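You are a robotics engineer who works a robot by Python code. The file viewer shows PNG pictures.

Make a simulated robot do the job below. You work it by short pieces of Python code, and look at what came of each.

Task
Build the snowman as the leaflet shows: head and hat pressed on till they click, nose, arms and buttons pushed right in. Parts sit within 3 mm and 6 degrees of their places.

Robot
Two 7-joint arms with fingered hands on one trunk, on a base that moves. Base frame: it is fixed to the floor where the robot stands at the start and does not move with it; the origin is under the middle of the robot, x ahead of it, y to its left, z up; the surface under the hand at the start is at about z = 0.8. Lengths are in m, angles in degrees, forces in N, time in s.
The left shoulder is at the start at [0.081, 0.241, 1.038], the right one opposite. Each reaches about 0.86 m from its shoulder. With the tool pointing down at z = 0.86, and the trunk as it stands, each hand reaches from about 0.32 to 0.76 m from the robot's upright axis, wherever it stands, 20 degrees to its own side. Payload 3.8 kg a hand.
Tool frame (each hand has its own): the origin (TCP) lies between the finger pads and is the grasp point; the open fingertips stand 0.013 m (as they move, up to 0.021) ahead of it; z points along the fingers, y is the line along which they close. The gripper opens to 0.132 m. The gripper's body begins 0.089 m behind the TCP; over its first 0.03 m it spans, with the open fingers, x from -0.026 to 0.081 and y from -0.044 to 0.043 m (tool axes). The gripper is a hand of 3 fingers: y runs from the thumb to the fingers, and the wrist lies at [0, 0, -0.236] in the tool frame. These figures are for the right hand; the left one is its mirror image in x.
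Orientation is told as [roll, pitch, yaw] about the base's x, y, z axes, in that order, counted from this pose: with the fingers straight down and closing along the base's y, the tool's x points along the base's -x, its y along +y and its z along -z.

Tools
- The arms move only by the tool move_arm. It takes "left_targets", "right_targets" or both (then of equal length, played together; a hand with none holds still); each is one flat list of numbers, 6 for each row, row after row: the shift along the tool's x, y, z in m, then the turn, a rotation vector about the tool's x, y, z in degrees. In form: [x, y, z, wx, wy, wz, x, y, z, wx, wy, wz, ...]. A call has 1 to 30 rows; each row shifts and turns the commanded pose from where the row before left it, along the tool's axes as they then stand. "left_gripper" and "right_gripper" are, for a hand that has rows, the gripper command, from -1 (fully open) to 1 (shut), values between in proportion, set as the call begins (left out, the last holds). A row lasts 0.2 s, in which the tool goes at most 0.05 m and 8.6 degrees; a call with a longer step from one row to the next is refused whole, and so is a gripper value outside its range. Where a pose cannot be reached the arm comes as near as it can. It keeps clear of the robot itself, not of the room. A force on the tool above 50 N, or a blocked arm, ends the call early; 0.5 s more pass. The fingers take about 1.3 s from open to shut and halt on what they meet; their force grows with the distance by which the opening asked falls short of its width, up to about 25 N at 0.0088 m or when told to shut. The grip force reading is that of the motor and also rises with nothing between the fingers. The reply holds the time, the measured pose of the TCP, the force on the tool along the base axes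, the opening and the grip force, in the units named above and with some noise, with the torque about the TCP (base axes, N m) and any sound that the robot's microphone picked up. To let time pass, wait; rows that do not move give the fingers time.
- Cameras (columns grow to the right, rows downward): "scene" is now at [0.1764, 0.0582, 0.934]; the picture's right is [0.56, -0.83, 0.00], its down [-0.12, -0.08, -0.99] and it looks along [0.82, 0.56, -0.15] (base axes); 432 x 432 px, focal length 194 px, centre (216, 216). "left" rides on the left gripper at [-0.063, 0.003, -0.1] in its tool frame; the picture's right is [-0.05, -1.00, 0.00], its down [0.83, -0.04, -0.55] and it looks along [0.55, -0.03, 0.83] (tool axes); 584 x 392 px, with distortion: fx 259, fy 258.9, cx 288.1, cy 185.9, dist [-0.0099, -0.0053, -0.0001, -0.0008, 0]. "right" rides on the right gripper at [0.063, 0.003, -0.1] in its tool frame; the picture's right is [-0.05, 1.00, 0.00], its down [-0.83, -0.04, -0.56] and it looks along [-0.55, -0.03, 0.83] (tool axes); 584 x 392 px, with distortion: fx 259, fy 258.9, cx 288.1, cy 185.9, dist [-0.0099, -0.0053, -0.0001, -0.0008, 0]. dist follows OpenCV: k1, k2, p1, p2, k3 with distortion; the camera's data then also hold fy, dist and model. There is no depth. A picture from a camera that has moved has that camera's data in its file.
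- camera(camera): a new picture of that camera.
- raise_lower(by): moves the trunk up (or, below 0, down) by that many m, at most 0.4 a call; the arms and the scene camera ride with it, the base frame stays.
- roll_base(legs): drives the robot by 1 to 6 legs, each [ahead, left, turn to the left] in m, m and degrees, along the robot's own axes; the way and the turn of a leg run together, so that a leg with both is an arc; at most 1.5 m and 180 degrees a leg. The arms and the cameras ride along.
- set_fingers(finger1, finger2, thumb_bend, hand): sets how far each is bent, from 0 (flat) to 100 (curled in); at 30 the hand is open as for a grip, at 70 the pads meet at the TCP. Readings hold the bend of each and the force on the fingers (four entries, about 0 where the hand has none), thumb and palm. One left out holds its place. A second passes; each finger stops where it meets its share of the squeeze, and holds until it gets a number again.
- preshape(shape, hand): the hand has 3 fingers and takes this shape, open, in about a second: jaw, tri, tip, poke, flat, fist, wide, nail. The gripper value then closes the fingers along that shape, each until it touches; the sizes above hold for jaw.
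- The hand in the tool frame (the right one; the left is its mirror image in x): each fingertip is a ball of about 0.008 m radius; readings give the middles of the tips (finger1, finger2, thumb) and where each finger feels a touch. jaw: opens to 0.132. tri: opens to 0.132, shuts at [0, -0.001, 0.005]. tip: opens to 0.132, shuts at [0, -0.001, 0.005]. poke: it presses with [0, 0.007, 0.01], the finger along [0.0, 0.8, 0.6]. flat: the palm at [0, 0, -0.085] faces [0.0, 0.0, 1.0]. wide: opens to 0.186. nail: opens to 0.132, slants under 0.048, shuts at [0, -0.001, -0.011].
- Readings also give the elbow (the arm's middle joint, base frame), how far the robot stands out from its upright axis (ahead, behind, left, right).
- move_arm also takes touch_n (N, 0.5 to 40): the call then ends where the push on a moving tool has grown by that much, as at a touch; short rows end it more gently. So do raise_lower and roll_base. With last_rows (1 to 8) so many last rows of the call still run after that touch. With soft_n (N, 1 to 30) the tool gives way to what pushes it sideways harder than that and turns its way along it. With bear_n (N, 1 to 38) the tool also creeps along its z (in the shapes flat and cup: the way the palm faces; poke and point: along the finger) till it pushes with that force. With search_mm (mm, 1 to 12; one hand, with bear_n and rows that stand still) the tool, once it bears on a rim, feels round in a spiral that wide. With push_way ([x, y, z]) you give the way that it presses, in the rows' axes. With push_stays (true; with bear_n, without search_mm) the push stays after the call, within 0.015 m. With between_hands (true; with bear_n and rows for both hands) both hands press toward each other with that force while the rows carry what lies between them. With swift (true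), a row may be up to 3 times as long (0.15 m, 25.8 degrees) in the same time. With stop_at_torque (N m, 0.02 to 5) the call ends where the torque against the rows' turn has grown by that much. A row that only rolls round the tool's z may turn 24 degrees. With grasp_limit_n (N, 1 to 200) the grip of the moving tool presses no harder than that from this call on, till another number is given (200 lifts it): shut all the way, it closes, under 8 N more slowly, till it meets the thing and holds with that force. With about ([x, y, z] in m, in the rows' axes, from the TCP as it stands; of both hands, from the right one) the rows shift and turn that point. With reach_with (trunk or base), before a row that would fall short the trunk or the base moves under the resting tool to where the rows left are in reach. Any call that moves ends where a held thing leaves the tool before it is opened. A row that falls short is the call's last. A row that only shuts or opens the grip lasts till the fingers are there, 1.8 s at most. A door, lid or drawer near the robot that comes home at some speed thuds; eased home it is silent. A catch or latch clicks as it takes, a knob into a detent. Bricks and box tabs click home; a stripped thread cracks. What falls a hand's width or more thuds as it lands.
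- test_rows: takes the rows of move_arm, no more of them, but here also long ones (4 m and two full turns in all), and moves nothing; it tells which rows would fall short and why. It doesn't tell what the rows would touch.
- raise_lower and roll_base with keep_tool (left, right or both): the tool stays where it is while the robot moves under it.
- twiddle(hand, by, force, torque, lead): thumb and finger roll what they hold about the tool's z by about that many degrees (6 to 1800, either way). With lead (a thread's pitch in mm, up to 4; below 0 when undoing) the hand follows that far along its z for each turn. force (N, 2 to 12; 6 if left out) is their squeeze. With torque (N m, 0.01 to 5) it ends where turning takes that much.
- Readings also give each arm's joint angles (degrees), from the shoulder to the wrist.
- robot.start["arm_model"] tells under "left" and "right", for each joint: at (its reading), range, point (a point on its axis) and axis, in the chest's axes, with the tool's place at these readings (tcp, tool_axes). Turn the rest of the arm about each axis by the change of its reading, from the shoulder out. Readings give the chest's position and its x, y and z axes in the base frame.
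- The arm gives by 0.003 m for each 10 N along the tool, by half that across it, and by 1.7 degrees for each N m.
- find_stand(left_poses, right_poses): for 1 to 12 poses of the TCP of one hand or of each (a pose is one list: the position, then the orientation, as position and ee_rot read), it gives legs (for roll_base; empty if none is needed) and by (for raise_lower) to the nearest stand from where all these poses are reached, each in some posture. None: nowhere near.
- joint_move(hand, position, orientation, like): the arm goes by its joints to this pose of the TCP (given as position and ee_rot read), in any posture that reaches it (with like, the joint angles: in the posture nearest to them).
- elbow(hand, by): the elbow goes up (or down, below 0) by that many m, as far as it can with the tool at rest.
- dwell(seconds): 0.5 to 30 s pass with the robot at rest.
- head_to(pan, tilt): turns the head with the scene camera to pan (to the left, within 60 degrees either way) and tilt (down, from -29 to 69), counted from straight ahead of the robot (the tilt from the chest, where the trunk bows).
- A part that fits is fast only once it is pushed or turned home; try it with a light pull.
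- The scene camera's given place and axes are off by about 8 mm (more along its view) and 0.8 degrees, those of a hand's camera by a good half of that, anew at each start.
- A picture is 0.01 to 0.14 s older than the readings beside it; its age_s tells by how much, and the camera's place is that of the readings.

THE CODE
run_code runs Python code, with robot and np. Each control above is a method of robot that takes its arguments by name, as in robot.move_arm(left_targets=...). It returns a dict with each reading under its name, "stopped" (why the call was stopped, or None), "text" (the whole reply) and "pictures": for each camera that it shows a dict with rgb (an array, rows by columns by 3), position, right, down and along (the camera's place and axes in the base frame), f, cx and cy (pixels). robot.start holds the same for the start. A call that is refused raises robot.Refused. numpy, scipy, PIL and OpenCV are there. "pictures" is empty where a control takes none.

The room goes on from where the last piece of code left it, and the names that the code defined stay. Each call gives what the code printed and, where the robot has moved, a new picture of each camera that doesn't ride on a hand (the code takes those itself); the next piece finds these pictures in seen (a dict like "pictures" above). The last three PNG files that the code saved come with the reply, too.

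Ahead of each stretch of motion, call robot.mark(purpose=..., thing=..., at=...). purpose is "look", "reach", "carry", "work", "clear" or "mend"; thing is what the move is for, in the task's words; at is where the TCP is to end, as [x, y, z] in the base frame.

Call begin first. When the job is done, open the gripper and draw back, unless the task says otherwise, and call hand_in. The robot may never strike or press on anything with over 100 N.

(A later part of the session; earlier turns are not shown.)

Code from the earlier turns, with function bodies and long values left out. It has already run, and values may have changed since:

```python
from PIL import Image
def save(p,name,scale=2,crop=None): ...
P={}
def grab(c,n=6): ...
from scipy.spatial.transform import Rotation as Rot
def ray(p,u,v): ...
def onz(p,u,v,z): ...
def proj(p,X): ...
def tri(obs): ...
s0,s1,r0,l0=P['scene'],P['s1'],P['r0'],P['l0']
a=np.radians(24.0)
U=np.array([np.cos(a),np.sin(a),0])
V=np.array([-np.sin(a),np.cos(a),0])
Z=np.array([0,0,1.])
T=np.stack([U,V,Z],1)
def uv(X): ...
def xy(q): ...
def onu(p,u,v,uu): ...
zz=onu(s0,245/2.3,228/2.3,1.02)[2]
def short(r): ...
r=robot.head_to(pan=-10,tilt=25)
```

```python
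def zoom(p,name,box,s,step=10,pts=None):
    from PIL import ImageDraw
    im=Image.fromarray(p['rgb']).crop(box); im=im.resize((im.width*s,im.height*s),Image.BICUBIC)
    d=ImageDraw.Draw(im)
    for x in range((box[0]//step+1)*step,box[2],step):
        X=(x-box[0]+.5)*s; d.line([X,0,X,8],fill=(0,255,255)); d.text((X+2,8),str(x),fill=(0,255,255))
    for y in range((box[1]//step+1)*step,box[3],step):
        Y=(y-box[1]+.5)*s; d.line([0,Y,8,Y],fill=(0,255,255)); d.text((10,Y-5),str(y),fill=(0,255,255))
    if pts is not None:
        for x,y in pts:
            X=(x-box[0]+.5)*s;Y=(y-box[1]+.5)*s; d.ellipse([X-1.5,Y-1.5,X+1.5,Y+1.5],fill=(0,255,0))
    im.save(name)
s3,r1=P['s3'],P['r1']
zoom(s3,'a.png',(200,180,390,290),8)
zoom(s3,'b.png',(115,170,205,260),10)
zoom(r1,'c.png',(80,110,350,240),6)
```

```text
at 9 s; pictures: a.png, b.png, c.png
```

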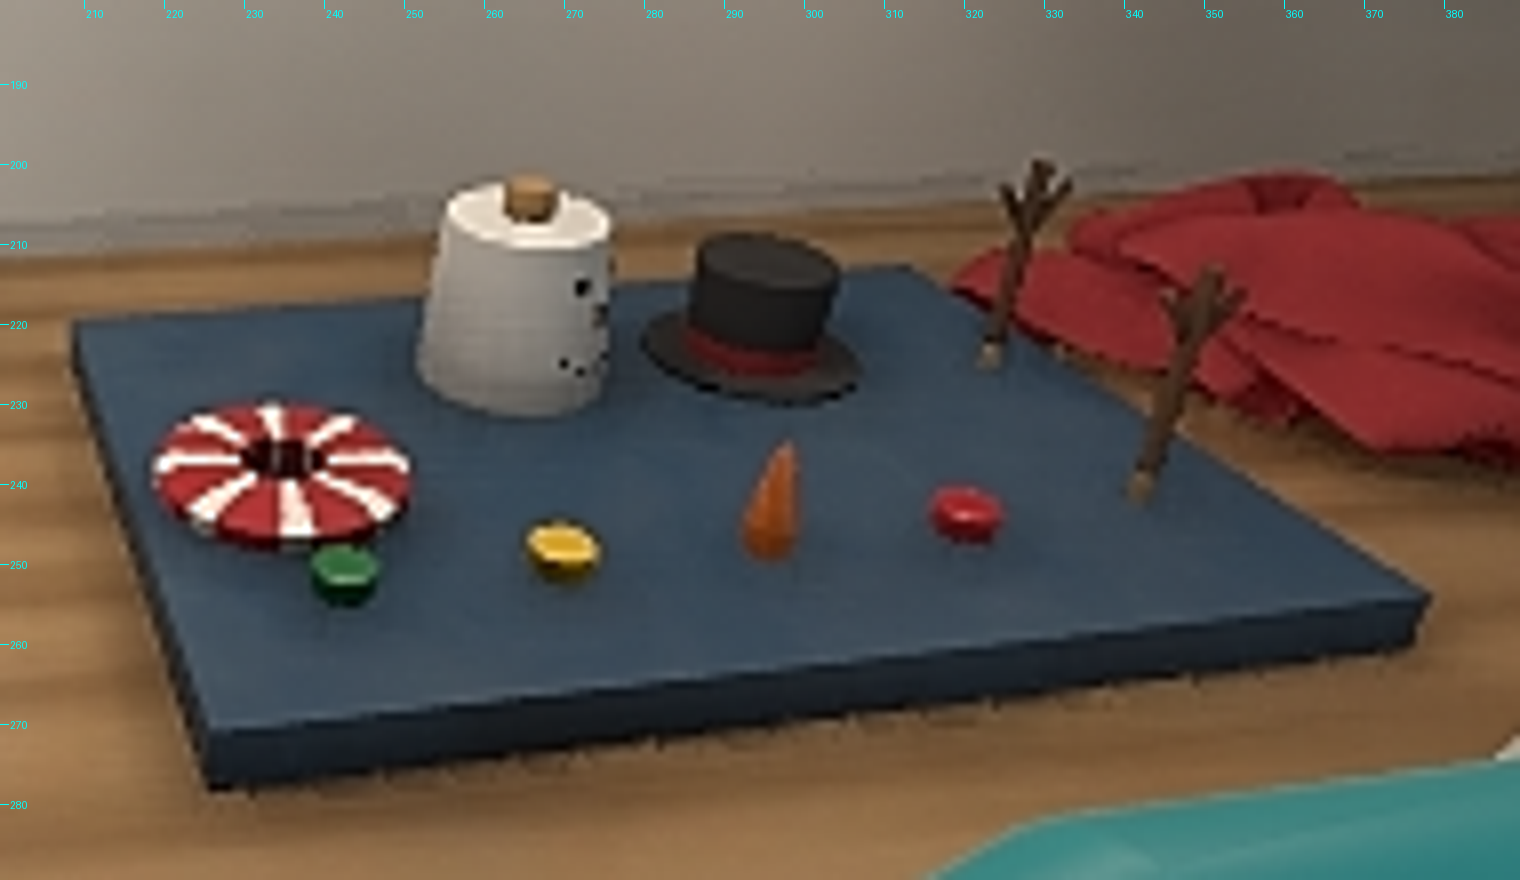

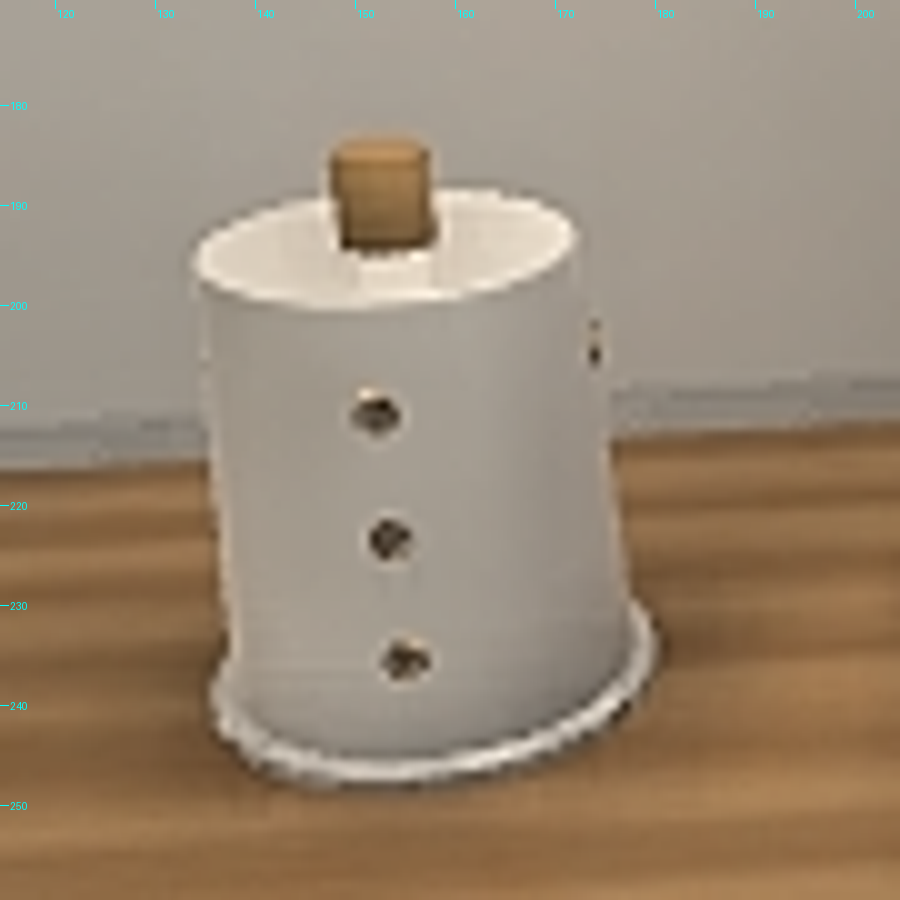

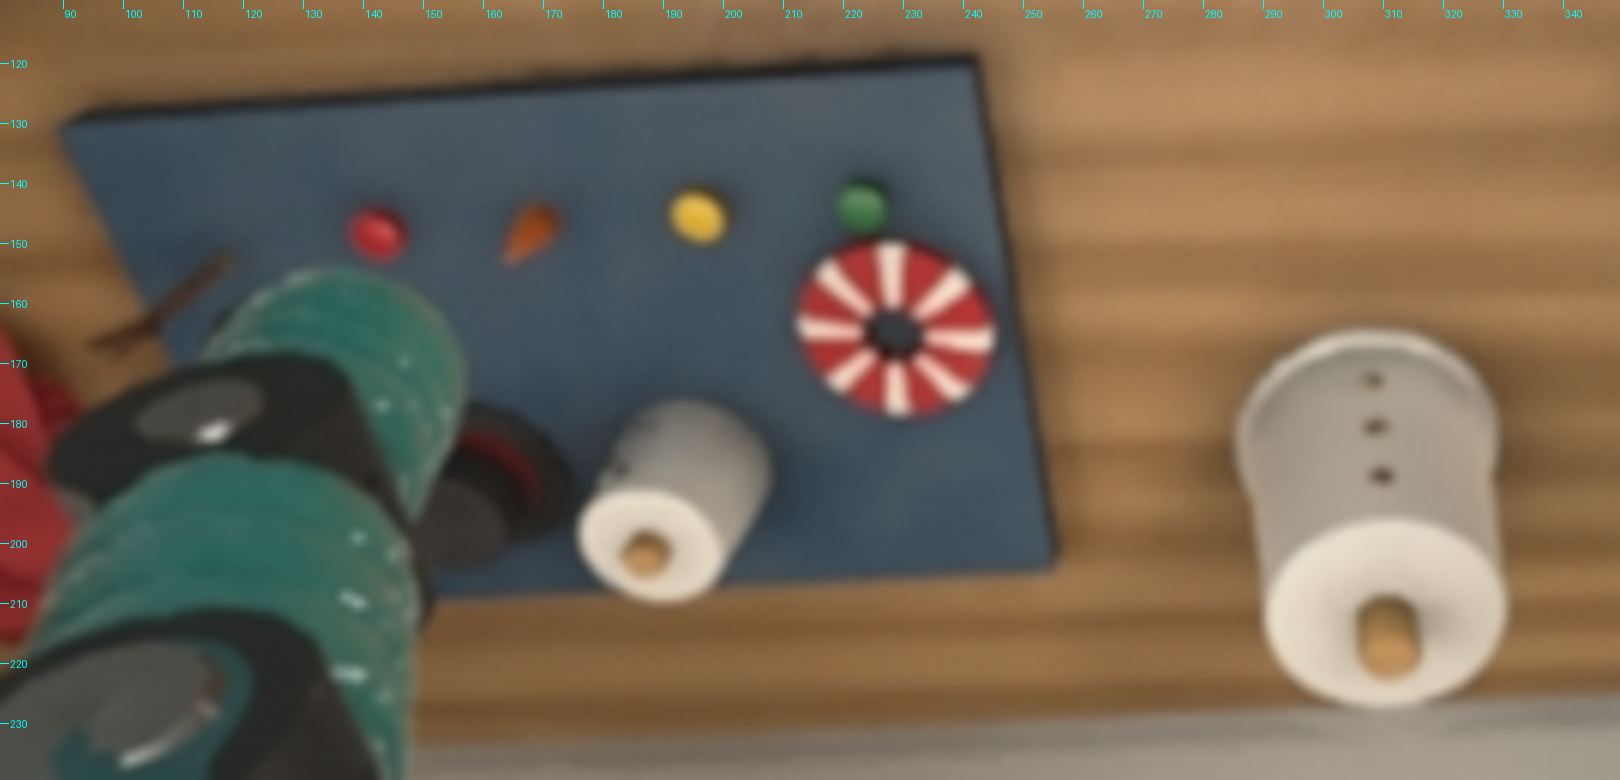

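```python
def zp(box,s,X,Y): return (box[0]+X/s-.5, box[1]+Y/s-.5)
A=lambda X,Y: zp((200,180),8,X,Y); B=lambda X,Y: zp((115,170),10,X,Y); C=lambda X,Y: zp((80,110),6,X,Y)
pairs=dict(padFL=(A(207,733),C(977,68)),padFR=(A(1433,597),C(58,127)),padBL=(A(73,323),C(1058,568)),
 green=(A(344,565),C(861,210)),yellow=(A(562,545),C(698,217)),red=(A(966,507),C(376,235)),nosetip=(A(787,440),C(505,262)),nosebase=(A(768,543),C(540,222)),
 scarf=(A(282,460),C(895,332)),headpeg=(A(531,184),C(645,559)),headtop=(A(529,215),C(650,546)),hattop=(A(767,260),C(458,523)),
 armbase=(A(1138,497),C(232,256)),armtop=(A(1216,268),C(92,347)),
 bodypeg=(B(381,151),C(1389,657)),bodytop=(B(386,249),C(1386,612)),h3=(B(376,414),C(1381,476)),h2=(B(390,539),C(1376,427)),h1=(B(405,661),C(1372,380)))
for k,(a_,c_) in pairs.items():
    X,e=tri([(s3,*a_),(r1,*c_)]); print(k,uv(X),e)
X=tri([(s3,*B(386,249)),(r1,*C(1386,612))])[0]
print('body top dia',np.linalg.norm(onz(r1,*C(1265,612),X[2])-onz(r1,*C(1506,612),X[2])), 'peg',np.linalg.norm(onz(r1,*C(1357,645),X[2]+.015)-onz(r1,*C(1421,645),X[2]+.015)))
print('base dia',np.linalg.norm(onz(r1,*C(1236,435),.79)-onz(r1,*C(1498,435),.79)))
print('scarf',np.linalg.norm(onz(r1,*C(797,326),.82)-onz(r1,*C(994,338),.82)),np.linalg.norm(onz(r1,*C(865,330),.82)-onz(r1,*C(925,334),.82)))
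print('yellow',np.linalg.norm(onz(r1,*C(671,215),.815)-onz(r1,*C(726,218),.815)))
print('headtop',np.linalg.norm(onz(r1,*C(579,540),.86)-onz(r1,*C(723,552),.86)))
print('robot',uv([0.0029,0.3476,0]),'cam',uv(s3['position']))
```

```text
padFL [0.653  0.2231 0.8029] [0.0001, 0.0001]
padFR [ 0.6581 -0.1546  0.7906] [0.0011, 0.0011]
padBL [0.9002 0.2208 0.7986] [0.0008, 0.0008]
green [0.7057 0.1699 0.811 ] [0.0009, 0.0009]
yellow [0.7053 0.1034 0.8098] [0.0011, 0.0011]
red [ 0.707  -0.032   0.8058] [0.0018, 0.0018]
nosetip [0.7082 0.0341 0.8362] [0.0016, 0.0016]
nosebase [0.7078 0.034  0.8003] [0.0013, 0.0013]
scarf [0.7604 0.1735 0.8137] [0.0006, 0.0006]
headpeg [0.8276 0.0676 0.8741] [0.0005, 0.0005]
headtop [0.8305 0.0652 0.8612] [0.0009, 0.0009]
hattop [ 0.8311 -0.0307  0.8356] [0.0005, 0.0005]
armbase [ 0.7175 -0.1047  0.7944] [0.0013, 0.0013]
armtop [ 0.7156 -0.1084  0.8771] [0.0043, 0.0043]
bodypeg [0.8466 0.3684 0.9352] [0.0014, 0.0014]
bodytop [0.8447 0.3697 0.9104] [0.0008, 0.0008]
h3 [0.7972 0.3703 0.8851] [0.0007, 0.0007]
h2 [0.7949 0.3708 0.8531] [0.0004, 0.0004]
h1 [0.7922 0.3712 0.8204] [0.0004, 0.0004]
body top dia 0.09476232731508162 peg 0.024745304390135482
base dia 0.11941229611119396
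scarf 0.08123939075058396 0.024732735326336495
yellow 0.021827552059010585
headtop 0.06000574202996881
robot [0.144  0.3164 0.    ] cam [0.3544 0.2976 1.0679]
at 9 s; pictures: none, as the robot has not moved
```

```python
AM=robot.start['arm_model']
def fk(hand,q,chest_p,chest_ax):
    m=AM[hand]; R=np.eye(3); t=np.zeros(3); pts=[];axs=[]
    for i in range(7):
        p=R@np.array(m['point'][i])+t; ax=R@np.array(m['axis'][i]); ax/=np.linalg.norm(ax)
        pts.append(p);axs.append(ax)
        Ri=Rot.from_rotvec(ax*np.radians(q[i]-m['at'][i])).as_matrix()
        R=Ri@R; t=Ri@(t-p)+p
    tcp=R@np.array(m['tcp'])+t; Rt=R@np.array(m['tool_axes']).T
    Cx=np.array(chest_ax).T
    return Cx@tcp+chest_p, Cx@Rt, np.array(pts)@Cx.T+chest_p, np.array(axs)@Cx.T
R0=np.diag([-1.,1,-1])
def rpy2R(e): return Rot.from_euler('xyz',e,degrees=True).as_matrix()@R0
def R2rpy(R): return Rot.from_matrix(R@R0.T).as_euler('xyz',degrees=True)
last=r
for h in ['left','right']:
    p,R,pts,axs=fk(h,r[h+'_joint angles'],np.array(r['chest position']),r['chest axes'])
    print(h,p,r[h+'_position'],R2rpy(R),r[h+'_ee_rot']); print(uv(pts), r[h+'_joint angles'])
    print(np.linalg.norm(np.diff(pts,axis=0),axis=1))
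P['l1']=grab('left',3); save(P['l1'],'a.png',2)
rr=robot.camera(camera='left'); print(rr.keys()); print(rr['text'])
print(robot.find_stand(right_poses=[list(xy([0.845,0.37,0.92]))+[0,0,24],list(xy([0.83,-0.03,0.83]))+[0,0,24]])['text'])
print(robot.find_stand(right_poses=[list(xy([0.845,0.37,0.92]))+[0,0,24]])['text'])
```

```text
left [0.1587 0.8096 1.3021] [0.1579, 0.8099, 1.3026] [-0.0021 -0.12   23.4806] [0.1, 0.0, 23.5]
[[0.1537 0.4908 1.1788]
 [0.1564 0.5598 1.1785]
 [0.1621 0.6197 1.2542]
 [0.2022 0.7491 1.4371]
 [0.2891 0.7383 1.4849]
 [0.4738 0.675  1.5384]
 [0.4738 0.675  1.4834]] [5.6, 141.7, 24.0, 86.2, -37.4, 105.2, -71.6]
[0.069  0.0967 0.2276 0.0997 0.2024 0.055 ]
right [0.3357 0.5197 1.286 ] [0.3344, 0.5197, 1.2857] [-0.0595  0.102  23.3427] [-0.1, 0.0, 23.4]
[[0.15   0.143  1.1788]
 [0.1697 0.0834 1.2074]
 [0.2523 0.0756 1.2572]
 [0.4424 0.0856 1.3821]
 [0.4836 0.1593 1.4352]
 [0.5184 0.3386 1.5224]
 [0.5184 0.3385 1.4673]] [126.7, 31.9, -58.9, 72.7, 116.8, -115.6, -10.3]
[0.069  0.0968 0.2276 0.0997 0.2023 0.0551]
dict_keys(['stopped', 'text', 'taken', 'pictures'])
taken
legs: [[0.075, 0.0, 0.0], [0.0, 0.0, 30.0]]
by: -0.1
legs: [[0.075, 0.0, 0.0], [0.0, 0.0, 30.0]]
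by: -0.1
at 9 s; pictures: scene, a.png
```

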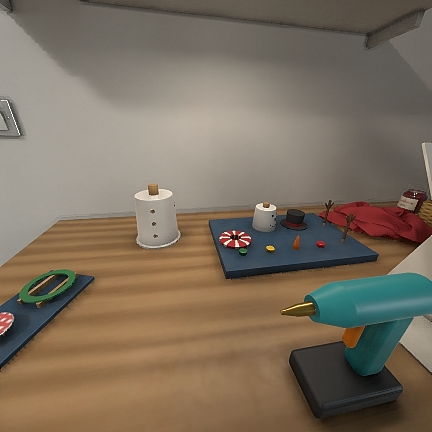

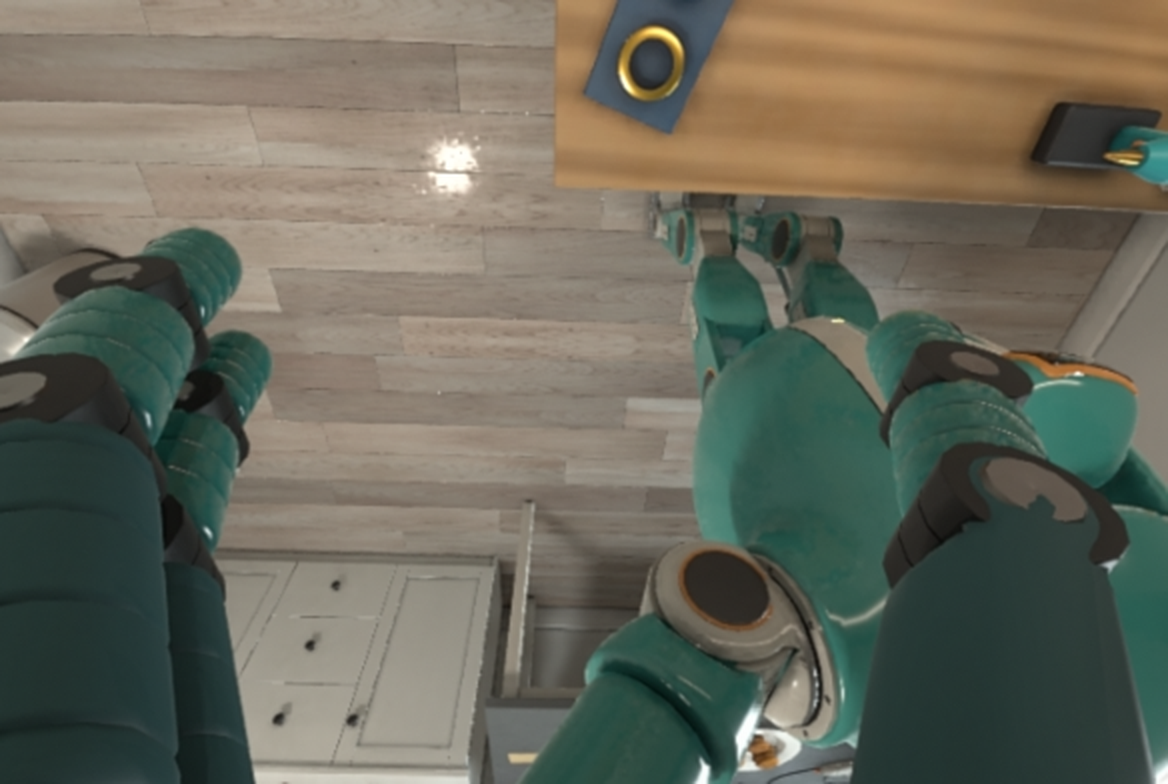

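```python
l1=P['l1']
def onv(p,u,v,vv):
    o,d=ray(p,u,v); return o+d*(vv-o@V)/(d@V)
print('belly',uv(onv(l1,820/2,318/2,0.316)),uv(onv(l1,770/2,330/2,0.37)),uv(onv(l1,790/2,322/2,0.35)))
print('head',uv(onv(l1,1040/2,352/2,0.316)),uv(onv(l1,1130/2,385/2,0.316)))
print('knee',uv(onv(l1,715/2,207/2,0.316+.09)),uv(onv(l1,715/2,260/2,0.316+.09)))
print('edge',[uv(onz(l1,u/2,v/2,0.787)) for u,v in [(556,186),(800,197),(1160,211),(557,2)]])
print('belly l0',onv(l0,820/2,343/2,0.0))
o,d=ray(l0,820/2,343/2); print(o+d*(-o[1]/d[1]))
o,d=ray(l0,680/2,172/2); print('toe',o+d*((0.02-o[2])/d[2]))
o,d=ray(l0,725/2,208/2); print('knee',o+d*((0.09-o[1])/d[1]))
```

```text
belly [0.2072 0.316  0.7465] [0.1695 0.37   0.7181] [0.1913 0.35   0.7316]
head [0.3482 0.316  1.07  ] [0.3648 0.316  1.1376]
knee [0.2675 0.406  0.4213] [0.1888 0.406  0.4882]
edge [array([0.3831, 0.6954, 0.787 ]), array([0.3836, 0.4098, 0.787 ]), array([ 0.3911, -0.0354,  0.787 ]), array([0.5577, 0.6981, 0.787 ])]
belly l0 [0.0532 0.0237 0.6808]
[0.0301 0.     0.6397]
toe [0.1186 0.1114 0.02  ]
knee [0.1338 0.09   0.3549]
at 9 s; pictures: none, as the robot has not moved
```

```python
from scipy.optimize import least_squares
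def Rz(d): return Rot.from_euler('z',d,degrees=True).as_matrix()
def Ry(d): return Rot.from_euler('y',d,degrees=True).as_matrix()
def Rx(d): return Rot.from_euler('x',d,degrees=True).as_matrix()
def ik(hand,p,R,cp,ca,q0,w=0.0005):
    lo,hi=np.array(AM[hand]['range']).T
    q0=np.clip(q0,lo+.01,hi-.01)
    def f(q):
        pp,RR,_,_=fk(hand,q,cp,ca)
        return np.r_[(pp-p)*100,Rot.from_matrix(RR@R.T).as_rotvec()*20,(q-q0)*w]
    s=least_squares(f,q0,bounds=(lo,hi),max_nfev=60)
    return s.x,np.linalg.norm(s.fun[:3])/100,np.degrees(np.linalg.norm(s.fun[3:6])/20)
def chest(u,v,head,z=1.181):
    f=(1.181-z)/0.131; pitch=8+21*f; dx=-0.013+0.06*f
    Rb=Rz(24+head); return xy([u,v,0])+Rb@np.array([dx,0,z]), (Rb@Ry(pitch)).T
# tool orientation in table frame: yaw about z, then lean (tilt>0: fingers point away from the robot)
def ori(yaw=0,tilt=0,az=0):
    return T@Rz(az)@Ry(-tilt)@Rz(-az)@Rz(yaw)@R0
qR=np.array([100,20,-30,50,60,-80,0.]);
tests=dict(scarf=([.76,.173,.81],ori()),head=([.83,.066,.84],ori(39)),hat=([.83,-.03,.825],ori()),peg=([.845,.37,.95],ori()),peg20=([.845,.37,.95],ori(0,20)),hatpl=([.845,.37,1.02],ori()),hatpl20=([.845,.37,1.02],ori(0,20)),btn=([.785,.37,.82],ori(0,82)),nose=([.79,.37,.95],ori(0,88)),stick=([.83,-.11,.87],ori()))
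for st in [(0.235,0.316,0,1.181),(0.235,0.316,0,1.12),(0.235,0.316,20,1.12),(0.235,0.40,10,1.12)]:
    cp,ca=chest(*st); print(st)
    for k,(p,R) in tests.items():
        q,e,ea=ik('right',xy(p),R,cp,ca,qR); pts=uv(fk('right',q,cp,ca)[2])
        print('  ',k,round(e,4),round(ea,1),q.round(0),'elbow',pts[3].round(2))
```

```text
(0.235, 0.316, 0, 1.181)
   scarf 0.0 0.0 [ 66.  35. -55.  76.  65. -90. -42.] elbow [ 0.54 -0.03  1.06]
   head 0.0 0.0 [  70.   38.  -50.   55.   68.  -89. -103.] elbow [ 0.55 -0.04  1.09]
   hat 0.0 0.0 [ 66.  42. -44.  47.  66. -87. -78.] elbow [ 0.53 -0.07  1.09]
   peg 0.0108 3.6 [102.  -1. -64.  11.  81. -86. -58.] elbow [0.55 0.23 1.19]
   peg20 0.0 0.0 [ 89.  11. -56.  54.  54. -86. -34.] elbow [0.58 0.14 1.14]
   hatpl 0.0117 4.0 [109.   1. -68.  11.  88. -91. -58.] elbow [0.55 0.22 1.23]
   hatpl20 0.0 0.0 [ 95.  13. -53.  54.  57. -92. -35.] elbow [0.58 0.14 1.18]
   btn 0.0 0.0 [ 61.   9. -91.  74. -29. -84.  22.] elbow [0.51 0.1  0.98]
   nose 0.0 0.0 [ 74.  16. -91.  92. -21. -95.  17.] elbow [0.56 0.09 1.05]
   stick 0.0 0.0 [ 69.  48. -41.  40.  66. -91. -89.] elbow [ 0.53 -0.09  1.12]
(0.235, 0.316, 0, 1.12)
   scarf 0.0 0.0 [ 76.  43. -50.  89.  69. -98. -35.] elbow [ 0.57 -0.05  1.01]
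   head 0.0 0.0 [ 79.  49. -46.  71.  71. -98. -95.] elbow [ 0.57 -0.08  1.05]
   hat 0.0 0.0 [ 73.  54. -40.  66.  70. -96. -69.] elbow [ 0.54 -0.11  1.04]
   peg 0.0001 0.0 [116.   1. -47.  11.  66. -97. -57.] elbow [0.58 0.23 1.16]
   peg20 0.0 0.0 [101.  18. -53.  66.  57. -96. -29.] elbow [0.62 0.12 1.1 ]
   hatpl 0.0041 1.4 [125.   5. -75.  11.  96. -99. -57.] elbow [0.58 0.23 1.2 ]
   hatpl20 0.0 0.0 [ 108.   18.  -49.   62.   59. -101.  -31.] elbow [0.61 0.13 1.14]
   btn 0.0 0.0 [ 72.  16. -86.  92. -27. -94.  12.] elbow [0.55 0.08 0.93]
   nose 0.0 0.0 [  82.   21.  -81.  105.  -23. -102.    4.] elbow [0.59 0.07 0.99]
   stick 0.0 0.0 [ 75.  60. -37.  59.  71. -99. -81.] elbow [ 0.53 -0.13  1.07]
(0.235, 0.316, 20, 1.12)
   scarf 0.0 0.0 [ 54.  71. -38. 110.  77. -92. -24.] elbow [ 0.61 -0.09  1.04]
   head 0.0 0.0 [ 53.  80. -34.  94.  84. -90. -85.] elbow [ 0.59 -0.12  1.08]
   hat 0.0 0.0 [ 39.  87. -25.  87.  87. -84. -60.] elbow [ 0.56 -0.15  1.1 ]
   peg 0.0 0.0 [  92.   41.  -45.   70.   74. -109.  -26.] elbow [0.69 0.13 1.1 ]
   peg20 0.0 0.0 [  87.   45.  -46.   93.   60. -105.  -15.] elbow [0.69 0.1  1.08]
   hatpl 0.0 0.0 [ 101.   42.  -46.   66.   79. -113.  -27.] elbow [0.69 0.14 1.14]
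   hatpl20 0.0 0.0 [  97.   48.  -48.   90.   68. -108.  -15.] elbow [0.7  0.1  1.13]
   btn 0.0 0.0 [  74.   35.  -94.  108.  -18. -112.   25.] elbow [0.66 0.11 0.97]
   nose 0.0 0.0 [  71.   39.  -74.  121.  -28. -115.    1.] elbow [0.66 0.09 0.97]
   stick 0.0 0.0 [ 45. 100. -41.  80. 103. -77. -74.] elbow [ 0.54 -0.16  1.16]
(0.235, 0.4, 10, 1.12)
   scarf 0.0 0.0 [ 58.  67. -39. 102.  75. -94. -38.] elbow [ 0.55 -0.04  1.03]
   head 0.0 0.0 [  61.   70.  -34.   80.   77.  -95. -100.] elbow [ 0.56 -0.05  1.06]
   hat 0.0 0.0 [ 54.  73. -28.  69.  76. -93. -77.] elbow [ 0.53 -0.07  1.05]
   peg 0.0 0.0 [  93.   37.  -44.   68.   72. -110.  -36.] elbow [0.66 0.16 1.1 ]
   peg20 0.0 0.0 [  88.   44.  -47.   92.   61. -102.  -23.] elbow [0.65 0.11 1.08]
   hatpl 0.0 0.0 [ 103.   40.  -49.   63.   80. -112.  -36.] elbow [0.66 0.16 1.15]
   hatpl20 0.0 0.0 [  97.   47.  -48.   89.   68. -105.  -24.] elbow [0.65 0.12 1.13]
   btn 0.0 0.0 [  67.   40.  -87.  112.  -29. -100.   17.] elbow [0.59 0.09 0.95]
   nose 0.0 0.0 [  73.   45.  -78.  126.  -27. -106.    5.] elbow [0.61 0.08 0.99]
   stick 0.0 0.0 [ 58.  77. -25.  56.  77. -96. -91.] elbow [ 0.53 -0.08  1.08]
at 9 s; pictures: none, as the robot has not moved
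```

```python
def segd(p1,q1,p2,q2,n=12):
    a=np.linspace(0,1,n)[:,None]; X=p1+a*(q1-p1); d=q2-p2
    t=np.clip((X-p2)@d/(d@d),0,1)[:,None]; return np.linalg.norm(X-(p2+t*d),axis=1).min()
N=np.array
OBS={'leafTop':(N([.58,.01,1.06]),N([.58,-.43,1.06]),0.005),'leafSide':(N([.58,.01,1.06]),N([.413,.01,.79]),0.005),
 'gun':(N([.467,.21,.925]),N([.463,.04,.925]),0.026),'shelf':(N([.80,.66,1.345]),N([.80,-.33,1.345]),0.012)}
def clear(hand,q,cp,ca):
    p,R,pts,_=fk(hand,q,cp,ca); pts=uv(pts); p=uv(p); R=T.T@R
    links=[(pts[1],pts[3],.05),(pts[3],pts[5],.047),(pts[5],p-R[:,2]*.1,.045)]
    out={k:min(segd(a,b,o[0],o[1])-rr-o[2] for a,b,rr in links) for k,o in OBS.items()}
    out['table']=min(pts[3][2]-.05,pts[5][2]-.045)-.787
    k=min(out,key=out.get); return round(out[k],3),k
def swivel(hand,p,R,cp,ca,n=14,seed=0):
    rng=np.random.default_rng(seed); lo,hi=N(AM[hand]['range']).T; res=[]
    for i in range(n):
        q0=rng.uniform(lo*.7+hi*.3,lo*.3+hi*.7)+rng.normal(0,25,7)
        q,e,ea=ik(hand,p,R,cp,ca,q0,w=0.0002)
        if e<.002 and ea<1: res.append(q)
    return res
tests=dict(scarf=([.76,.173,.81],ori()),head=([.83,.066,.84],ori(39)),hat=([.83,-.03,.825],ori(0,15,-25)),red=([.707,-.032,.81],ori(30)),peg=([.845,.37,.95],ori()),hatpl=([.845,.37,1.02],ori(0,15)),btn=([.785,.37,.82],ori(180,82)),nose=([.79,.37,.95],ori(180,88)))
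cp,ca=chest(0.23,0.43,10)
for k,(p,R) in tests.items():
    print(k)
    for q in sorted(swivel('right',xy(p),R,cp,ca,8),key=lambda q:q[2]):
        print('   ',q.round(0),uv(fk('right',q,cp,ca)[2][3]).round(2),clear('right',q,cp,ca))
print(robot.test_rows(right_targets=[-0.1,-0.1,0.2,0,0,0]))
```

```text
scarf
    [ 78.  69. -91.  89.  92. -62. -44.] [0.56 0.   1.18] (np.float64(0.048), 'leafTop')
    [ 62.  67. -67.  89.  82. -74. -45.] [ 0.54 -0.01  1.13] (np.float64(0.006), 'leafTop')
    [ 60.  66. -63.  89.  80. -76. -45.] [ 0.54 -0.01  1.12] (np.float64(-0.001), 'leafTop')
    [ 52.  62. -50.  89.  74. -83. -47.] [ 0.53 -0.01  1.09] (np.float64(-0.024), 'leafTop')
    [ 51.  62. -48.  89.  73. -84. -47.] [ 0.53 -0.01  1.08] (np.float64(-0.026), 'leafTop')
    [ 42.  53. -30.  88.  62. -95. -51.] [0.51 0.01 1.03] (np.float64(-0.023), 'leafSide')
    [  39.   46.  -20.   88.   53. -102.  -56.] [0.5  0.03 1.  ] (np.float64(-0.017), 'leafSide')
    [  63.  -13.   68.   89.  -49. -105. -128.] [0.52 0.34 0.99] (np.float64(0.067), 'gun')
head
    [  79.   69.  -92.   63.  105.  -67. -111.] [0.56 0.01 1.19] (np.float64(0.059), 'leafTop')
    [  69.   68.  -73.   63.   94.  -74. -109.] [ 0.55 -0.    1.16] (np.float64(0.033), 'leafTop')
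    [ 65.  67. -65.  63. -91.  77.  71.] [ 0.55 -0.    1.14] (np.float64(0.022), 'leafTop')
    [  63.   66.  -61.   63.   87.  -79. -109.] [ 0.55 -0.    1.14] (np.float64(0.016), 'leafTop')
    [  62.   65.  -57.   63.   84.  -80. -110.] [ 0.54 -0.    1.13] (np.float64(0.01), 'leafTop')
    [  59.   64.  -50.   63.   80.  -83. -110.] [ 0.54 -0.    1.12] (np.float64(-0.001), 'leafTop')
    [  58.   16.   50.   63.  -24. -109. -156.] [0.57 0.19 1.01] (np.float64(0.046), 'gun')
    [ 95.  14. 125.  63.  86.  72.   3.] [0.62 0.26 1.16] (np.float64(0.165), 'leafTop')
hat
    [ 70.  80. -89.  73.  91. -50. -68.] [ 0.51 -0.04  1.19] (np.float64(0.033), 'leafTop')
    [ 55.  78. -63.  72.  80. -60. -69.] [ 0.5  -0.05  1.15] (np.float64(0.006), 'leafTop')
    [ 54.  77. -61.  72.  80. -60. -69.] [ 0.5  -0.05  1.15] (np.float64(0.004), 'leafTop')
    [ 44.  73. -43.  72.  71. -68. -71.] [ 0.49 -0.05  1.11] (np.float64(-0.018), 'leafTop')
    [ 40.  69. -31.  72.  65. -73. -74.] [ 0.48 -0.05  1.09] (np.float64(-0.034), 'leafTop')
    [ 38.  67. -28.  72.  63. -75. -74.] [ 0.48 -0.05  1.08] (np.float64(-0.038), 'leafTop')
    [  59.   12.   71.   72.  -34.  -91. -136.] [0.56 0.2  1.  ] (np.float64(0.037), 'gun')
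    [ 90.  16. 122.  72. 104.  61.  23.] [0.62 0.23 1.14] (np.float64(0.106), 'leafTop')
red
    [  66.   91.  -90.   87.  101.  -55. -102.] [ 0.46 -0.08  1.21] (np.float64(0.009), 'leafTop')
    [  43.   88.  -60.   87.   93.  -64. -101.] [ 0.44 -0.09  1.18] (np.float64(-0.006), 'leafTop')
    [  42.   88.  -57.   87.   93.  -65. -101.] [ 0.44 -0.09  1.17] (np.float64(-0.007), 'leafTop')
    [  34.   86.  -46.   86.   89.  -69. -101.] [ 0.44 -0.09  1.16] (np.float64(-0.016), 'leafTop')
    [  25.   80.  -30.   86.   82.  -76. -102.] [ 0.42 -0.09  1.12] (np.float64(-0.031), 'leafTop')
    [  24.   37.   26.   86.   27. -115. -129.] [0.43 0.02 0.94] (np.float64(-0.045), 'leafSide')
    [ 87.  14. 120.  87. 101.  76. -17.] [0.61 0.24 1.12] (np.float64(0.055), 'leafTop')
peg
    [ 97.  40. -86.  59. 101. -83. -43.] [0.62 0.17 1.22] (np.float64(0.091), 'shelf')
    [ 93.  40. -77.  59.  94. -86. -42.] [0.62 0.17 1.2 ] (np.float64(0.096), 'shelf')
    [ 85.  36. -57.  58.  78. -96. -43.] [0.62 0.17 1.16] (np.float64(0.104), 'shelf')
    [ 83.  36. -54.  58.  75. -98. -44.] [0.62 0.18 1.15] (np.float64(0.104), 'shelf')
    [ 83.  36. -54.  58.  75. -98. -44.] [0.62 0.18 1.15] (np.float64(0.104), 'shelf')
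    [  79.   31.  -41.   58.   63. -104.  -46.] [0.62 0.19 1.13] (np.float64(0.106), 'shelf')
    [  83.  -11.   54.   58.  -46. -112.  -94.] [0.56 0.37 1.1 ] (np.float64(0.106), 'shelf')
    [ 98. -16.  88.  59. 107.  98.  78.] [0.55 0.4  1.15] (np.float64(0.104), 'shelf')
hatpl
    [106.  51. -91.  80.  94. -74. -29.] [0.61 0.13 1.28] (np.float64(0.039), 'shelf')
    [ 98.  50. -78.  80.  86. -82. -29.] [0.61 0.13 1.25] (np.float64(0.039), 'shelf')
    [ 86.  45. -55.  79.  71. -96. -31.] [0.62 0.13 1.18] (np.float64(0.039), 'shelf')
    [ 85.  44. -53.  79.  70. -97. -32.] [0.62 0.13 1.18] (np.float64(0.039), 'shelf')
    [ 83.  43. -50.  79.  67. -99. -33.] [0.62 0.14 1.17] (np.float64(0.039), 'shelf')
    [  81.   41.  -45.   79.   63. -102.  -34.] [0.62 0.14 1.15] (np.float64(0.039), 'shelf')
    [  81.  -17.   46.   79.  -46. -112.  -99.] [0.54 0.4  1.08] (np.float64(0.039), 'shelf')
    [ 91. -23.  65.  80. 120. 104.  74.] [0.52 0.43 1.12] (np.float64(0.039), 'shelf')
btn
    [  51.   37.  -87.   98.  -35.  -88. -157.] [0.53 0.1  0.99] (np.float64(0.002), 'gun')
    [  43.   35.  -76.   98.  -41.  -83. -164.] [0.5  0.09 0.96] (np.float64(-0.024), 'gun')
    [ 14.  13. -34.  97. -63. -50. 169.] [0.35 0.15 0.86] (np.float64(0.008), 'gun')
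    [  5.  -5. -16.  96. -70. -30. 155.] [0.29 0.23 0.86] (np.float64(0.02), 'table')
    [  3. -23.   0.  96. -68. -11. 136.] [0.26 0.32 0.88] (np.float64(0.021), 'table')
    [  3. -23.   0.  96. -68. -11. 136.] [0.26 0.32 0.88] (np.float64(0.021), 'table')
    [  3. -23.   0.  96. -68. -11. 136.] [0.26 0.32 0.88] (np.float64(0.021), 'table')
    [  3. -23.   0.  96. -68. -11. 136.] [0.26 0.32 0.88] (np.float64(0.021), 'table')
nose
    [  84.   41. -112.  115.  -13. -106. -142.] [0.61 0.14 1.14] (np.float64(0.092), 'gun')
    [  53.   43.  -76.  115.  -35.  -93. -172.] [0.55 0.08 1.02] (np.float64(0.012), 'leafSide')
    [ 14.   7. -26. 113. -54. -50. 145.] [0.34 0.18 0.86] (np.float64(-0.007), 'gun')
    [  8.  -8. -15. 113. 127.  36. -50.] [0.3  0.25 0.86] (np.float64(0.023), 'table')
    [  6. -19.  -8. 113. -47. -26. 114.] [0.27 0.3  0.87] (np.float64(0.037), 'table')
    [  6. -20.  -7. 113. -46. -25. 113.] [0.27 0.31 0.88] (np.float64(0.039), 'table')
    [  5. -22.  -6. 113. -44. -24. 109.] [0.27 0.32 0.88] (np.float64(0.043), 'table')
    [  5. -23.  -5. 113. -43. -23. 107.] [0.27 0.32 0.88] (np.float64(0.045), 'table')
{'stopped': None, 'text': 'every row is in reach\nright fingertips at the last pose, as now bent (base frame): [[0.426, 0.53, 1.081], [0.448, 0.54, 1.081], [0.496, 0.398, 1.082]]', 'every row is in reach': '', 'right fingertips at the last pose, as now bent (base frame)': [[0.426, 0.53, 1.081], [0.448, 0.54, 1.081], [0.496, 0.398, 1.082]], 'pictures': {}}
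at 9 s; pictures: scene
```

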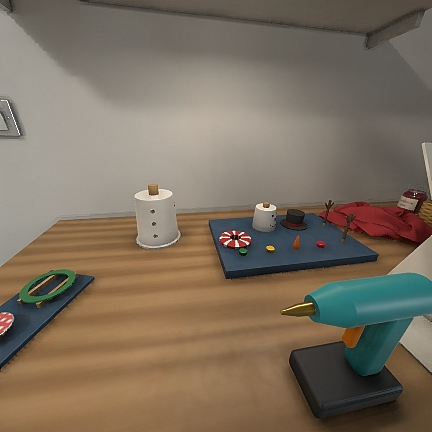

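```python
print('leaf TL',uv(tri([(s3,1056/2.5,357/2.5),(r1,85/2,258/2),(s0,558/2.3,281/2.3),(s1,96/2.5,298/2.5),(P['s2'],68/2,461/2)])[0]))
print('gun tip',uv(tri([(s3,702/2.5,781/2.5),(r1,420/2,50/2),(l1,1104/2,156/2)])[0]), 'stick',uv(onz(r1,172/2,67/2,.925)))
def ik3(hand,p,R,cp,ca,q0,j3,w3=0.05):
    lo,hi=N(AM[hand]['range']).T; q0=np.clip(q0,lo+.01,hi-.01)
    def f(q):
        pp,RR,_,_=fk(hand,q,cp,ca)
        return np.r_[(pp-p)*100,Rot.from_matrix(RR@R.T).as_rotvec()*20,(q[2]-j3)*w3]
    s=least_squares(f,q0,bounds=(lo,hi),max_nfev=40)
    return s.x,np.linalg.norm(s.fun[:3])/100,np.degrees(np.linalg.norm(s.fun[3:6])/20)
qa=N([75,70,-95,75,95,-60,-80.]); qb=N([75,40,-110,100,-15,-100,-140.])
tests['stickF']=([.83,-.11,.88],ori(0,15,-40)); tests['stickN']=([.717,-.105,.88],ori(0,0))
for st in [(0.24,0.36,0),(0.24,0.44,0),(0.23,0.43,10),(0.23,0.50,10),(0.22,0.50,20)]:
    cp,ca=chest(*st); print(st)
    for k,(p,R) in tests.items():
        s=''
        for j3 in (-90,-110,-125):
            q,e,ea=ik3('right',xy(p),R,cp,ca,qb if k in('btn','nose') else qa,j3)
            c=clear('right',q,cp,ca); s+=f' | e{e:.3f} j4={q[3]:.0f} j5={q[4]:.0f} j6={q[5]:.0f} c={c[0]:.3f}{c[1][:5]}'
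        print('  ',k.ljust(7),s)
```

```text
leaf TL [0.56   0.0004 1.0534]
gun tip [0.462  0.2197 0.9263] stick [0.4566 0.0283 0.925 ]
(0.24, 0.36, 0)
   scarf    | e0.000 j4=80 j5=90 j6=-68 c=0.029leafT | e0.000 j4=79 j5=104 j6=-56 c=0.069leafT | e0.000 j4=79 j5=117 j6=-47 c=0.097leafT
   head     | e0.000 j4=56 j5=100 j6=-71 c=0.044leafT | e0.000 j4=56 j5=117 j6=-63 c=0.070leafT | e0.000 j4=56 j5=131 j6=-57 c=0.087leafT
   hat      | e0.000 j4=71 j5=84 j6=-56 c=0.023leafT | e0.000 j4=71 j5=96 j6=-47 c=0.046leafT | e0.000 j4=71 j5=107 j6=-40 c=0.060leafT
   red      | e0.000 j4=88 j5=93 j6=-61 c=0.001leafT | e0.000 j4=88 j5=102 j6=-53 c=0.015leafT | e0.000 j4=88 j5=110 j6=-46 c=0.026leafT
   peg      | e0.001 j4=11 j5=107 j6=-87 c=0.099shelf | e0.001 j4=11 j5=128 j6=-85 c=0.099shelf | e0.001 j4=11 j5=143 j6=-84 c=0.099shelf
   hatpl    | e0.000 j4=58 j5=97 j6=-76 c=0.039shelf | e0.000 j4=58 j5=117 j6=-65 c=0.039shelf | e0.000 j4=57 j5=133 j6=-58 c=0.037shelf
   btn      | e0.000 j4=83 j5=-32 j6=-84 c=-0.013gun | e0.000 j4=83 j5=-14 j6=-91 c=0.021table | e0.000 j4=82 j5=2 j6=-93 c=0.021table
   nose     | e0.000 j4=100 j5=-25 j6=-95 c=0.021leafS | e0.000 j4=100 j5=-6 j6=-101 c=0.084gun | e0.000 j4=100 j5=10 j6=-100 c=0.102gun
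   stickF   | e0.000 j4=65 j5=90 j6=-62 c=0.057leafT | e0.000 j4=65 j5=102 j6=-54 c=0.075leafT | e0.000 j4=64 j5=112 j6=-48 c=0.088leafT
   stickN   | e0.000 j4=82 j5=102 j6=-68 c=0.050leafT | e0.000 j4=82 j5=110 j6=-61 c=0.061leafT | e0.000 j4=81 j5=117 j6=-56 c=0.068leafT
(0.24, 0.44, 0)
   scarf    | e0.000 j4=80 j5=92 j6=-66 c=0.039leafT | e0.000 j4=80 j5=104 j6=-55 c=0.075leafT | e0.000 j4=80 j5=116 j6=-47 c=0.102leafT
   head     | e0.000 j4=49 j5=104 j6=-71 c=0.045leafT | e0.000 j4=49 j5=120 j6=-64 c=0.069leafT | e0.000 j4=49 j5=134 j6=-60 c=0.086leafT
   hat      | e0.000 j4=62 j5=92 j6=-54 c=0.019leafT | e0.000 j4=61 j5=105 j6=-46 c=0.038leafT | e0.000 j4=61 j5=117 j6=-40 c=0.050leafT
   red      | e0.000 j4=79 j5=100 j6=-61 c=-0.002leafT | e0.000 j4=79 j5=109 j6=-53 c=0.010leafT | e0.000 j4=78 j5=118 j6=-47 c=0.019leafT
   peg      | e0.000 j4=43 j5=106 j6=-82 c=0.093shelf | e0.000 j4=43 j5=125 j6=-75 c=0.086shelf | e0.000 j4=43 j5=141 j6=-71 c=0.081shelf
   hatpl    | e0.000 j4=70 j5=96 j6=-74 c=0.039shelf | e0.000 j4=70 j5=112 j6=-63 c=0.038shelf | e0.000 j4=70 j5=127 j6=-55 c=0.036shelf
   btn      | e0.000 j4=93 j5=-35 j6=-82 c=-0.017gun | e0.000 j4=93 j5=-21 j6=-90 c=0.021table | e0.000 j4=93 j5=-8 j6=-94 c=0.021table
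   nose     | e0.000 j4=110 j5=-28 j6=-92 c=0.030leafS | e0.000 j4=110 j5=-15 j6=-99 c=0.082gun | e0.000 j4=110 j5=-2 j6=-102 c=0.101gun
   stickF   | e0.000 j4=50 j5=98 j6=-61 c=0.050leafT | e0.000 j4=49 j5=112 j6=-54 c=0.066leafT | e0.000 j4=49 j5=124 j6=-50 c=0.075leafT
   stickN   | e0.000 j4=68 j5=107 j6=-69 c=0.047leafT | e0.000 j4=67 j5=117 j6=-63 c=0.057leafT | e0.000 j4=67 j5=125 j6=-58 c=0.064leafT
(0.23, 0.43, 10)
   scarf    | e0.000 j4=89 j5=91 j6=-63 c=0.046leafT | e0.000 j4=89 j5=100 j6=-53 c=0.080leafT | e0.000 j4=89 j5=109 j6=-45 c=0.103leafT
   head     | e0.000 j4=63 j5=104 j6=-67 c=0.057leafT | e0.000 j4=63 j5=116 j6=-60 c=0.081leafT | e0.000 j4=63 j5=128 j6=-55 c=0.098leafT
   hat      | e0.000 j4=73 j5=91 j6=-50 c=0.034leafT | e0.000 j4=72 j5=101 j6=-43 c=0.049leafT | e0.000 j4=72 j5=109 j6=-38 c=0.061leafT
   red      | e0.000 j4=87 j5=101 j6=-55 c=0.008leafT | e0.000 j4=87 j5=107 j6=-50 c=0.017leafT | e0.000 j4=87 j5=113 j6=-45 c=0.024leafT
   peg      | e0.000 j4=59 j5=104 j6=-80 c=0.089shelf | e0.000 j4=58 j5=121 j6=-72 c=0.076shelf | e0.000 j4=58 j5=135 j6=-66 c=0.068shelf
   hatpl    | e0.000 j4=80 j5=94 j6=-75 c=0.039shelf | e0.000 j4=80 j5=107 j6=-64 c=0.037shelf | e0.000 j4=79 j5=119 j6=-55 c=0.034shelf
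   btn      | e0.000 j4=98 j5=-33 j6=-90 c=0.009gun | e0.000 j4=98 j5=-19 j6=-97 c=0.021table | e0.000 j4=97 j5=-6 j6=-100 c=0.021table
   nose     | e0.000 j4=115 j5=-27 j6=-99 c=0.028leafT | e0.000 j4=115 j5=-14 j6=-106 c=0.090gun | e0.000 j4=114 j5=-2 j6=-108 c=0.105gun
   stickF   | e0.000 j4=63 j5=98 j6=-57 c=0.063leafT | e0.000 j4=63 j5=108 j6=-51 c=0.077leafT | e0.000 j4=62 j5=117 j6=-47 c=0.087leafT
   stickN   | e0.000 j4=77 j5=110 j6=-64 c=0.056leafT | e0.000 j4=77 j5=115 j6=-60 c=0.062leafT | e0.000 j4=76 j5=120 j6=-57 c=0.067leafT
(0.23, 0.5, 10)
   scarf    | e0.000 j4=87 j5=95 j6=-61 c=0.062leafT | e0.000 j4=86 j5=103 j6=-53 c=0.089leafT | e0.000 j4=86 j5=112 j6=-46 c=0.110leafT
   head     | e0.000 j4=54 j5=108 j6=-68 c=0.064leafT | e0.000 j4=54 j5=122 j6=-62 c=0.085leafT | e0.000 j4=53 j5=133 j6=-58 c=0.101leafT
   hat      | e0.000 j4=61 j5=102 j6=-49 c=0.028leafT | e0.000 j4=60 j5=114 j6=-43 c=0.043leafT | e0.000 j4=60 j5=124 j6=-38 c=0.053leafT
   red      | e0.000 j4=75 j5=110 j6=-55 c=0.006leafT | e0.000 j4=75 j5=117 j6=-50 c=0.014leafT | e0.000 j4=75 j5=124 j6=-47 c=0.020leafT
   peg      | e0.000 j4=66 j5=104 j6=-80 c=0.088shelf | e0.000 j4=66 j5=118 j6=-70 c=0.075shelf | e0.000 j4=65 j5=131 j6=-64 c=0.066shelf
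   hatpl    | e0.000 j4=86 j5=93 j6=-74 c=0.039shelf | e0.000 j4=85 j5=104 j6=-63 c=0.037shelf | e0.000 j4=85 j5=115 j6=-55 c=0.035shelf
   btn      | e0.000 j4=104 j5=-36 j6=-86 c=0.003gun | e0.000 j4=103 j5=-26 j6=-94 c=0.021table | e0.000 j4=103 j5=-16 j6=-98 c=0.021table
   nose     | e0.000 j4=121 j5=-31 j6=-94 c=0.041leafT | e0.000 j4=121 j5=-23 j6=-101 c=0.086gun | e0.000 j4=120 j5=-14 j6=-105 c=0.102gun
   stickF   | e0.000 j4=44 j5=108 j6=-58 c=0.054leafT | e0.000 j4=44 j5=122 j6=-53 c=0.066leafT | e0.000 j4=44 j5=133 j6=-50 c=0.074leafT
   stickN   | e0.000 j4=60 j5=117 j6=-66 c=0.052leafT | e0.000 j4=60 j5=125 j6=-62 c=0.058leafT | e0.000 j4=60 j5=132 j6=-60 c=0.064leafT
(0.22, 0.5, 20)
   scarf    | e0.000 j4=93 j5=96 j6=-56 c=0.078leafT | e0.000 j4=93 j5=102 j6=-50 c=0.097leafT | e0.000 j4=93 j5=107 j6=-45 c=0.113leafT
   head     | e0.000 j4=63 j5=112 j6=-63 c=0.078leafT | e0.000 j4=63 j5=122 j6=-58 c=0.096leafT | e0.000 j4=63 j5=130 j6=-54 c=0.110leafT
   hat      | e0.000 j4=67 j5=108 j6=-42 c=0.045leafT | e0.000 j4=67 j5=116 j6=-38 c=0.055leafT | e0.000 j4=67 j5=124 j6=-35 c=0.063leafT
   red      | e0.000 j4=80 j5=119 j6=-47 c=0.019leafT | e0.000 j4=80 j5=123 j6=-45 c=0.023leafT | e0.000 j4=79 j5=126 j6=-43 c=0.027leafT
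   peg      | e0.000 j4=77 j5=103 j6=-78 c=0.083shelf | e0.000 j4=77 j5=114 j6=-69 c=0.069shelf | e0.000 j4=76 j5=124 j6=-63 c=0.058shelf
   hatpl    | e0.000 j4=94 j5=92 j6=-74 c=0.039shelf | e0.000 j4=94 j5=99 j6=-65 c=0.037shelf | e0.000 j4=94 j5=106 j6=-58 c=0.035shelf
   btn      | e0.000 j4=109 j5=-35 j6=-93 c=0.021table | e0.000 j4=109 j5=-26 j6=-100 c=0.021table | e0.000 j4=108 j5=-16 j6=-104 c=0.021table
   nose     | e0.000 j4=126 j5=-31 j6=-100 c=0.053leafT | e0.000 j4=126 j5=-24 j6=-106 c=0.093gun | e0.000 j4=126 j5=-17 j6=-110 c=0.105gun
   stickF   | e0.000 j4=52 j5=116 j6=-52 c=0.070leafT | e0.000 j4=52 j5=125 j6=-49 c=0.079leafT | e0.000 j4=52 j5=133 j6=-46 c=0.085leafT
   stickN   | e0.000 j4=65 j5=128 j6=-60 c=0.064leafT | e0.000 j4=65 j5=131 j6=-58 c=0.066leafT | e0.000 j4=64 j5=133 j6=-57 c=0.068leafT
at 9 s; pictures: none, as the robot has not moved
```

```python
OBS['leafTop']=(N([.563,.003,1.055]),N([.572,-.43,1.055]),0.005); OBS['leafSide']=(N([.563,.003,1.055]),N([.413,.003,.79]),0.005)
s2=P['s2']
print('table corner',uv(tri([(s1,1035/2.5,635/2.5),(s2,830/2,615/2)])[0]))
X=uv(tri([(s1,968/2.5,884/2.5),(s2,778/2,815/2)])[0]);print('lower shelf corner',X)
print(uv(onz(s1,742/2.5,1075/2.5,X[2])), 'mat',uv(onz(s1,861/2.5,915/2.5,X[2]+.01)), uv(onz(s0,185/2.3,960/2.3,X[2]+.01)))
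def leg_to(r,u,v,head):
    x,y,h=r['robot x, y, heading']; d=xy([u,v,0])-N([x,y,0]); th=24+head-h
    return (Rz(-h)@d)[:2],th
print(leg_to(last,0.22,0.47,15))
```

```text
table corner [ 0.3891 -0.9014  0.7715]
lower shelf corner [ 0.406  -0.822   0.4633]
[ 0.4079 -0.4082  0.4633] mat [ 0.4401 -0.6465  0.4733] [0.4578 0.3102 0.4733]
(array([0.0743, 0.1541]), 15.600000000000001)
at 9 s; pictures: none, as the robot has not moved
```

```python
def drive(u,v,head,**kw):
    global last
    d,th=leg_to(last,u,v,head); s=np.sinc(np.radians(th)/2/np.pi)
    l=(Rz(-th/2)@np.r_[d,0])[:2]/s
    last=robot.roll_base(legs=[[float(l[0]),float(l[1]),float(th)]],**kw); return last
def st(r=None,hands=('right',)):
    r=r or last
    x,y,h=r['robot x, y, heading']
    print('t',r['time'],'stopped',r['stopped'],'base',uv([x,y,0])[:2],round(h-24,1),'chest z',r['chest position'][2])
    for h in hands:
        R=T.T@rpy2R(r[h+'_ee_rot'])
        print(h,'tcp',uv(r[h+'_position']),'z',R[:,2].round(3),'y',R[:,1].round(3),'F',uv(r[h+'_ft_force']).round(1),'Tq',uv(r[h+'_wrist_torque']).round(2))
        print('   q',r[h+'_joint angles'],'elbow',uv(r[h+'_elbow']).round(3),'clr',clear(h,r[h+'_joint angles'],N(r['chest position']),r['chest axes']))
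        print('   w',r[h+'_grip_width'],'gf',r[h+'_grip_force'],r[h+'_shape'],'bend',r[h+'_bend'],'ff',r[h+'_finger forces'],'tips',r[h+'_fingertips'])
    for k in r:
        if k not in robot.start and k not in('pictures',): print('   ',k,':',r[k])
robot.mark(purpose="reach",thing="the scarf",at=[0.29,0.77,1.286])
drive(0.22,0.47,15); 
last=robot.head_to(pan=-32,tilt=24)
st(hands=('right','left'))
P['s4']=grab('scene',5); P['r2']=grab('right',3); save(P['r2'],'b.png',2); save(P['s4'],'a.png',2)
```

```text
t 15.8 stopped None base [0.2096 0.4439] 12.2 chest z 1.1817
right tcp [0.5668 0.5462 1.286 ] z [ 0.    -0.002 -1.   ] y [-0.211  0.977 -0.002] F [-0.6  0.4 -0.2] Tq [ 0.02 -0.04  0.02]
   q [126.7, 31.9, -58.9, 72.7, 116.8, -115.6, -10.3] elbow [0.548 0.282 1.378] clr (np.float64(0.178), 'shelf')
   w 0.1319 gf 0.1 jaw bend [30.0, 30.0, 30.0] ff [0.0, 0.0, 0.0, 0.0, 0.0, 0.0] tips [[0.0124, 0.0736, 0.0046], [-0.0117, 0.0743, 0.0049], [-0.0007, -0.0746, 0.0043]]
left tcp [0.4506 0.8649 1.3021] z [ 0.002  0.    -1.   ] y [-0.211  0.977  0.   ] F [0.  0.1 0. ] Tq [-0.04 -0.01 -0.01]
   q [5.6, 141.7, 24.0, 86.2, -37.4, 105.3, -71.6] elbow [0.167 0.877 1.439] clr (np.float64(0.352), 'shelf')
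   w 0.132 gf 0.1 jaw bend [30.0, 30.0, 30.0] ff [0.0, 0.0, 0.0, 0.0, 0.1, 0.1] tips [[-0.0118, 0.075, 0.0042], [0.0112, 0.0741, 0.005], [0.0004, -0.0743, 0.004]]
    stops so far : 1
at 16 s; pictures: scene, b.png, a.png
```

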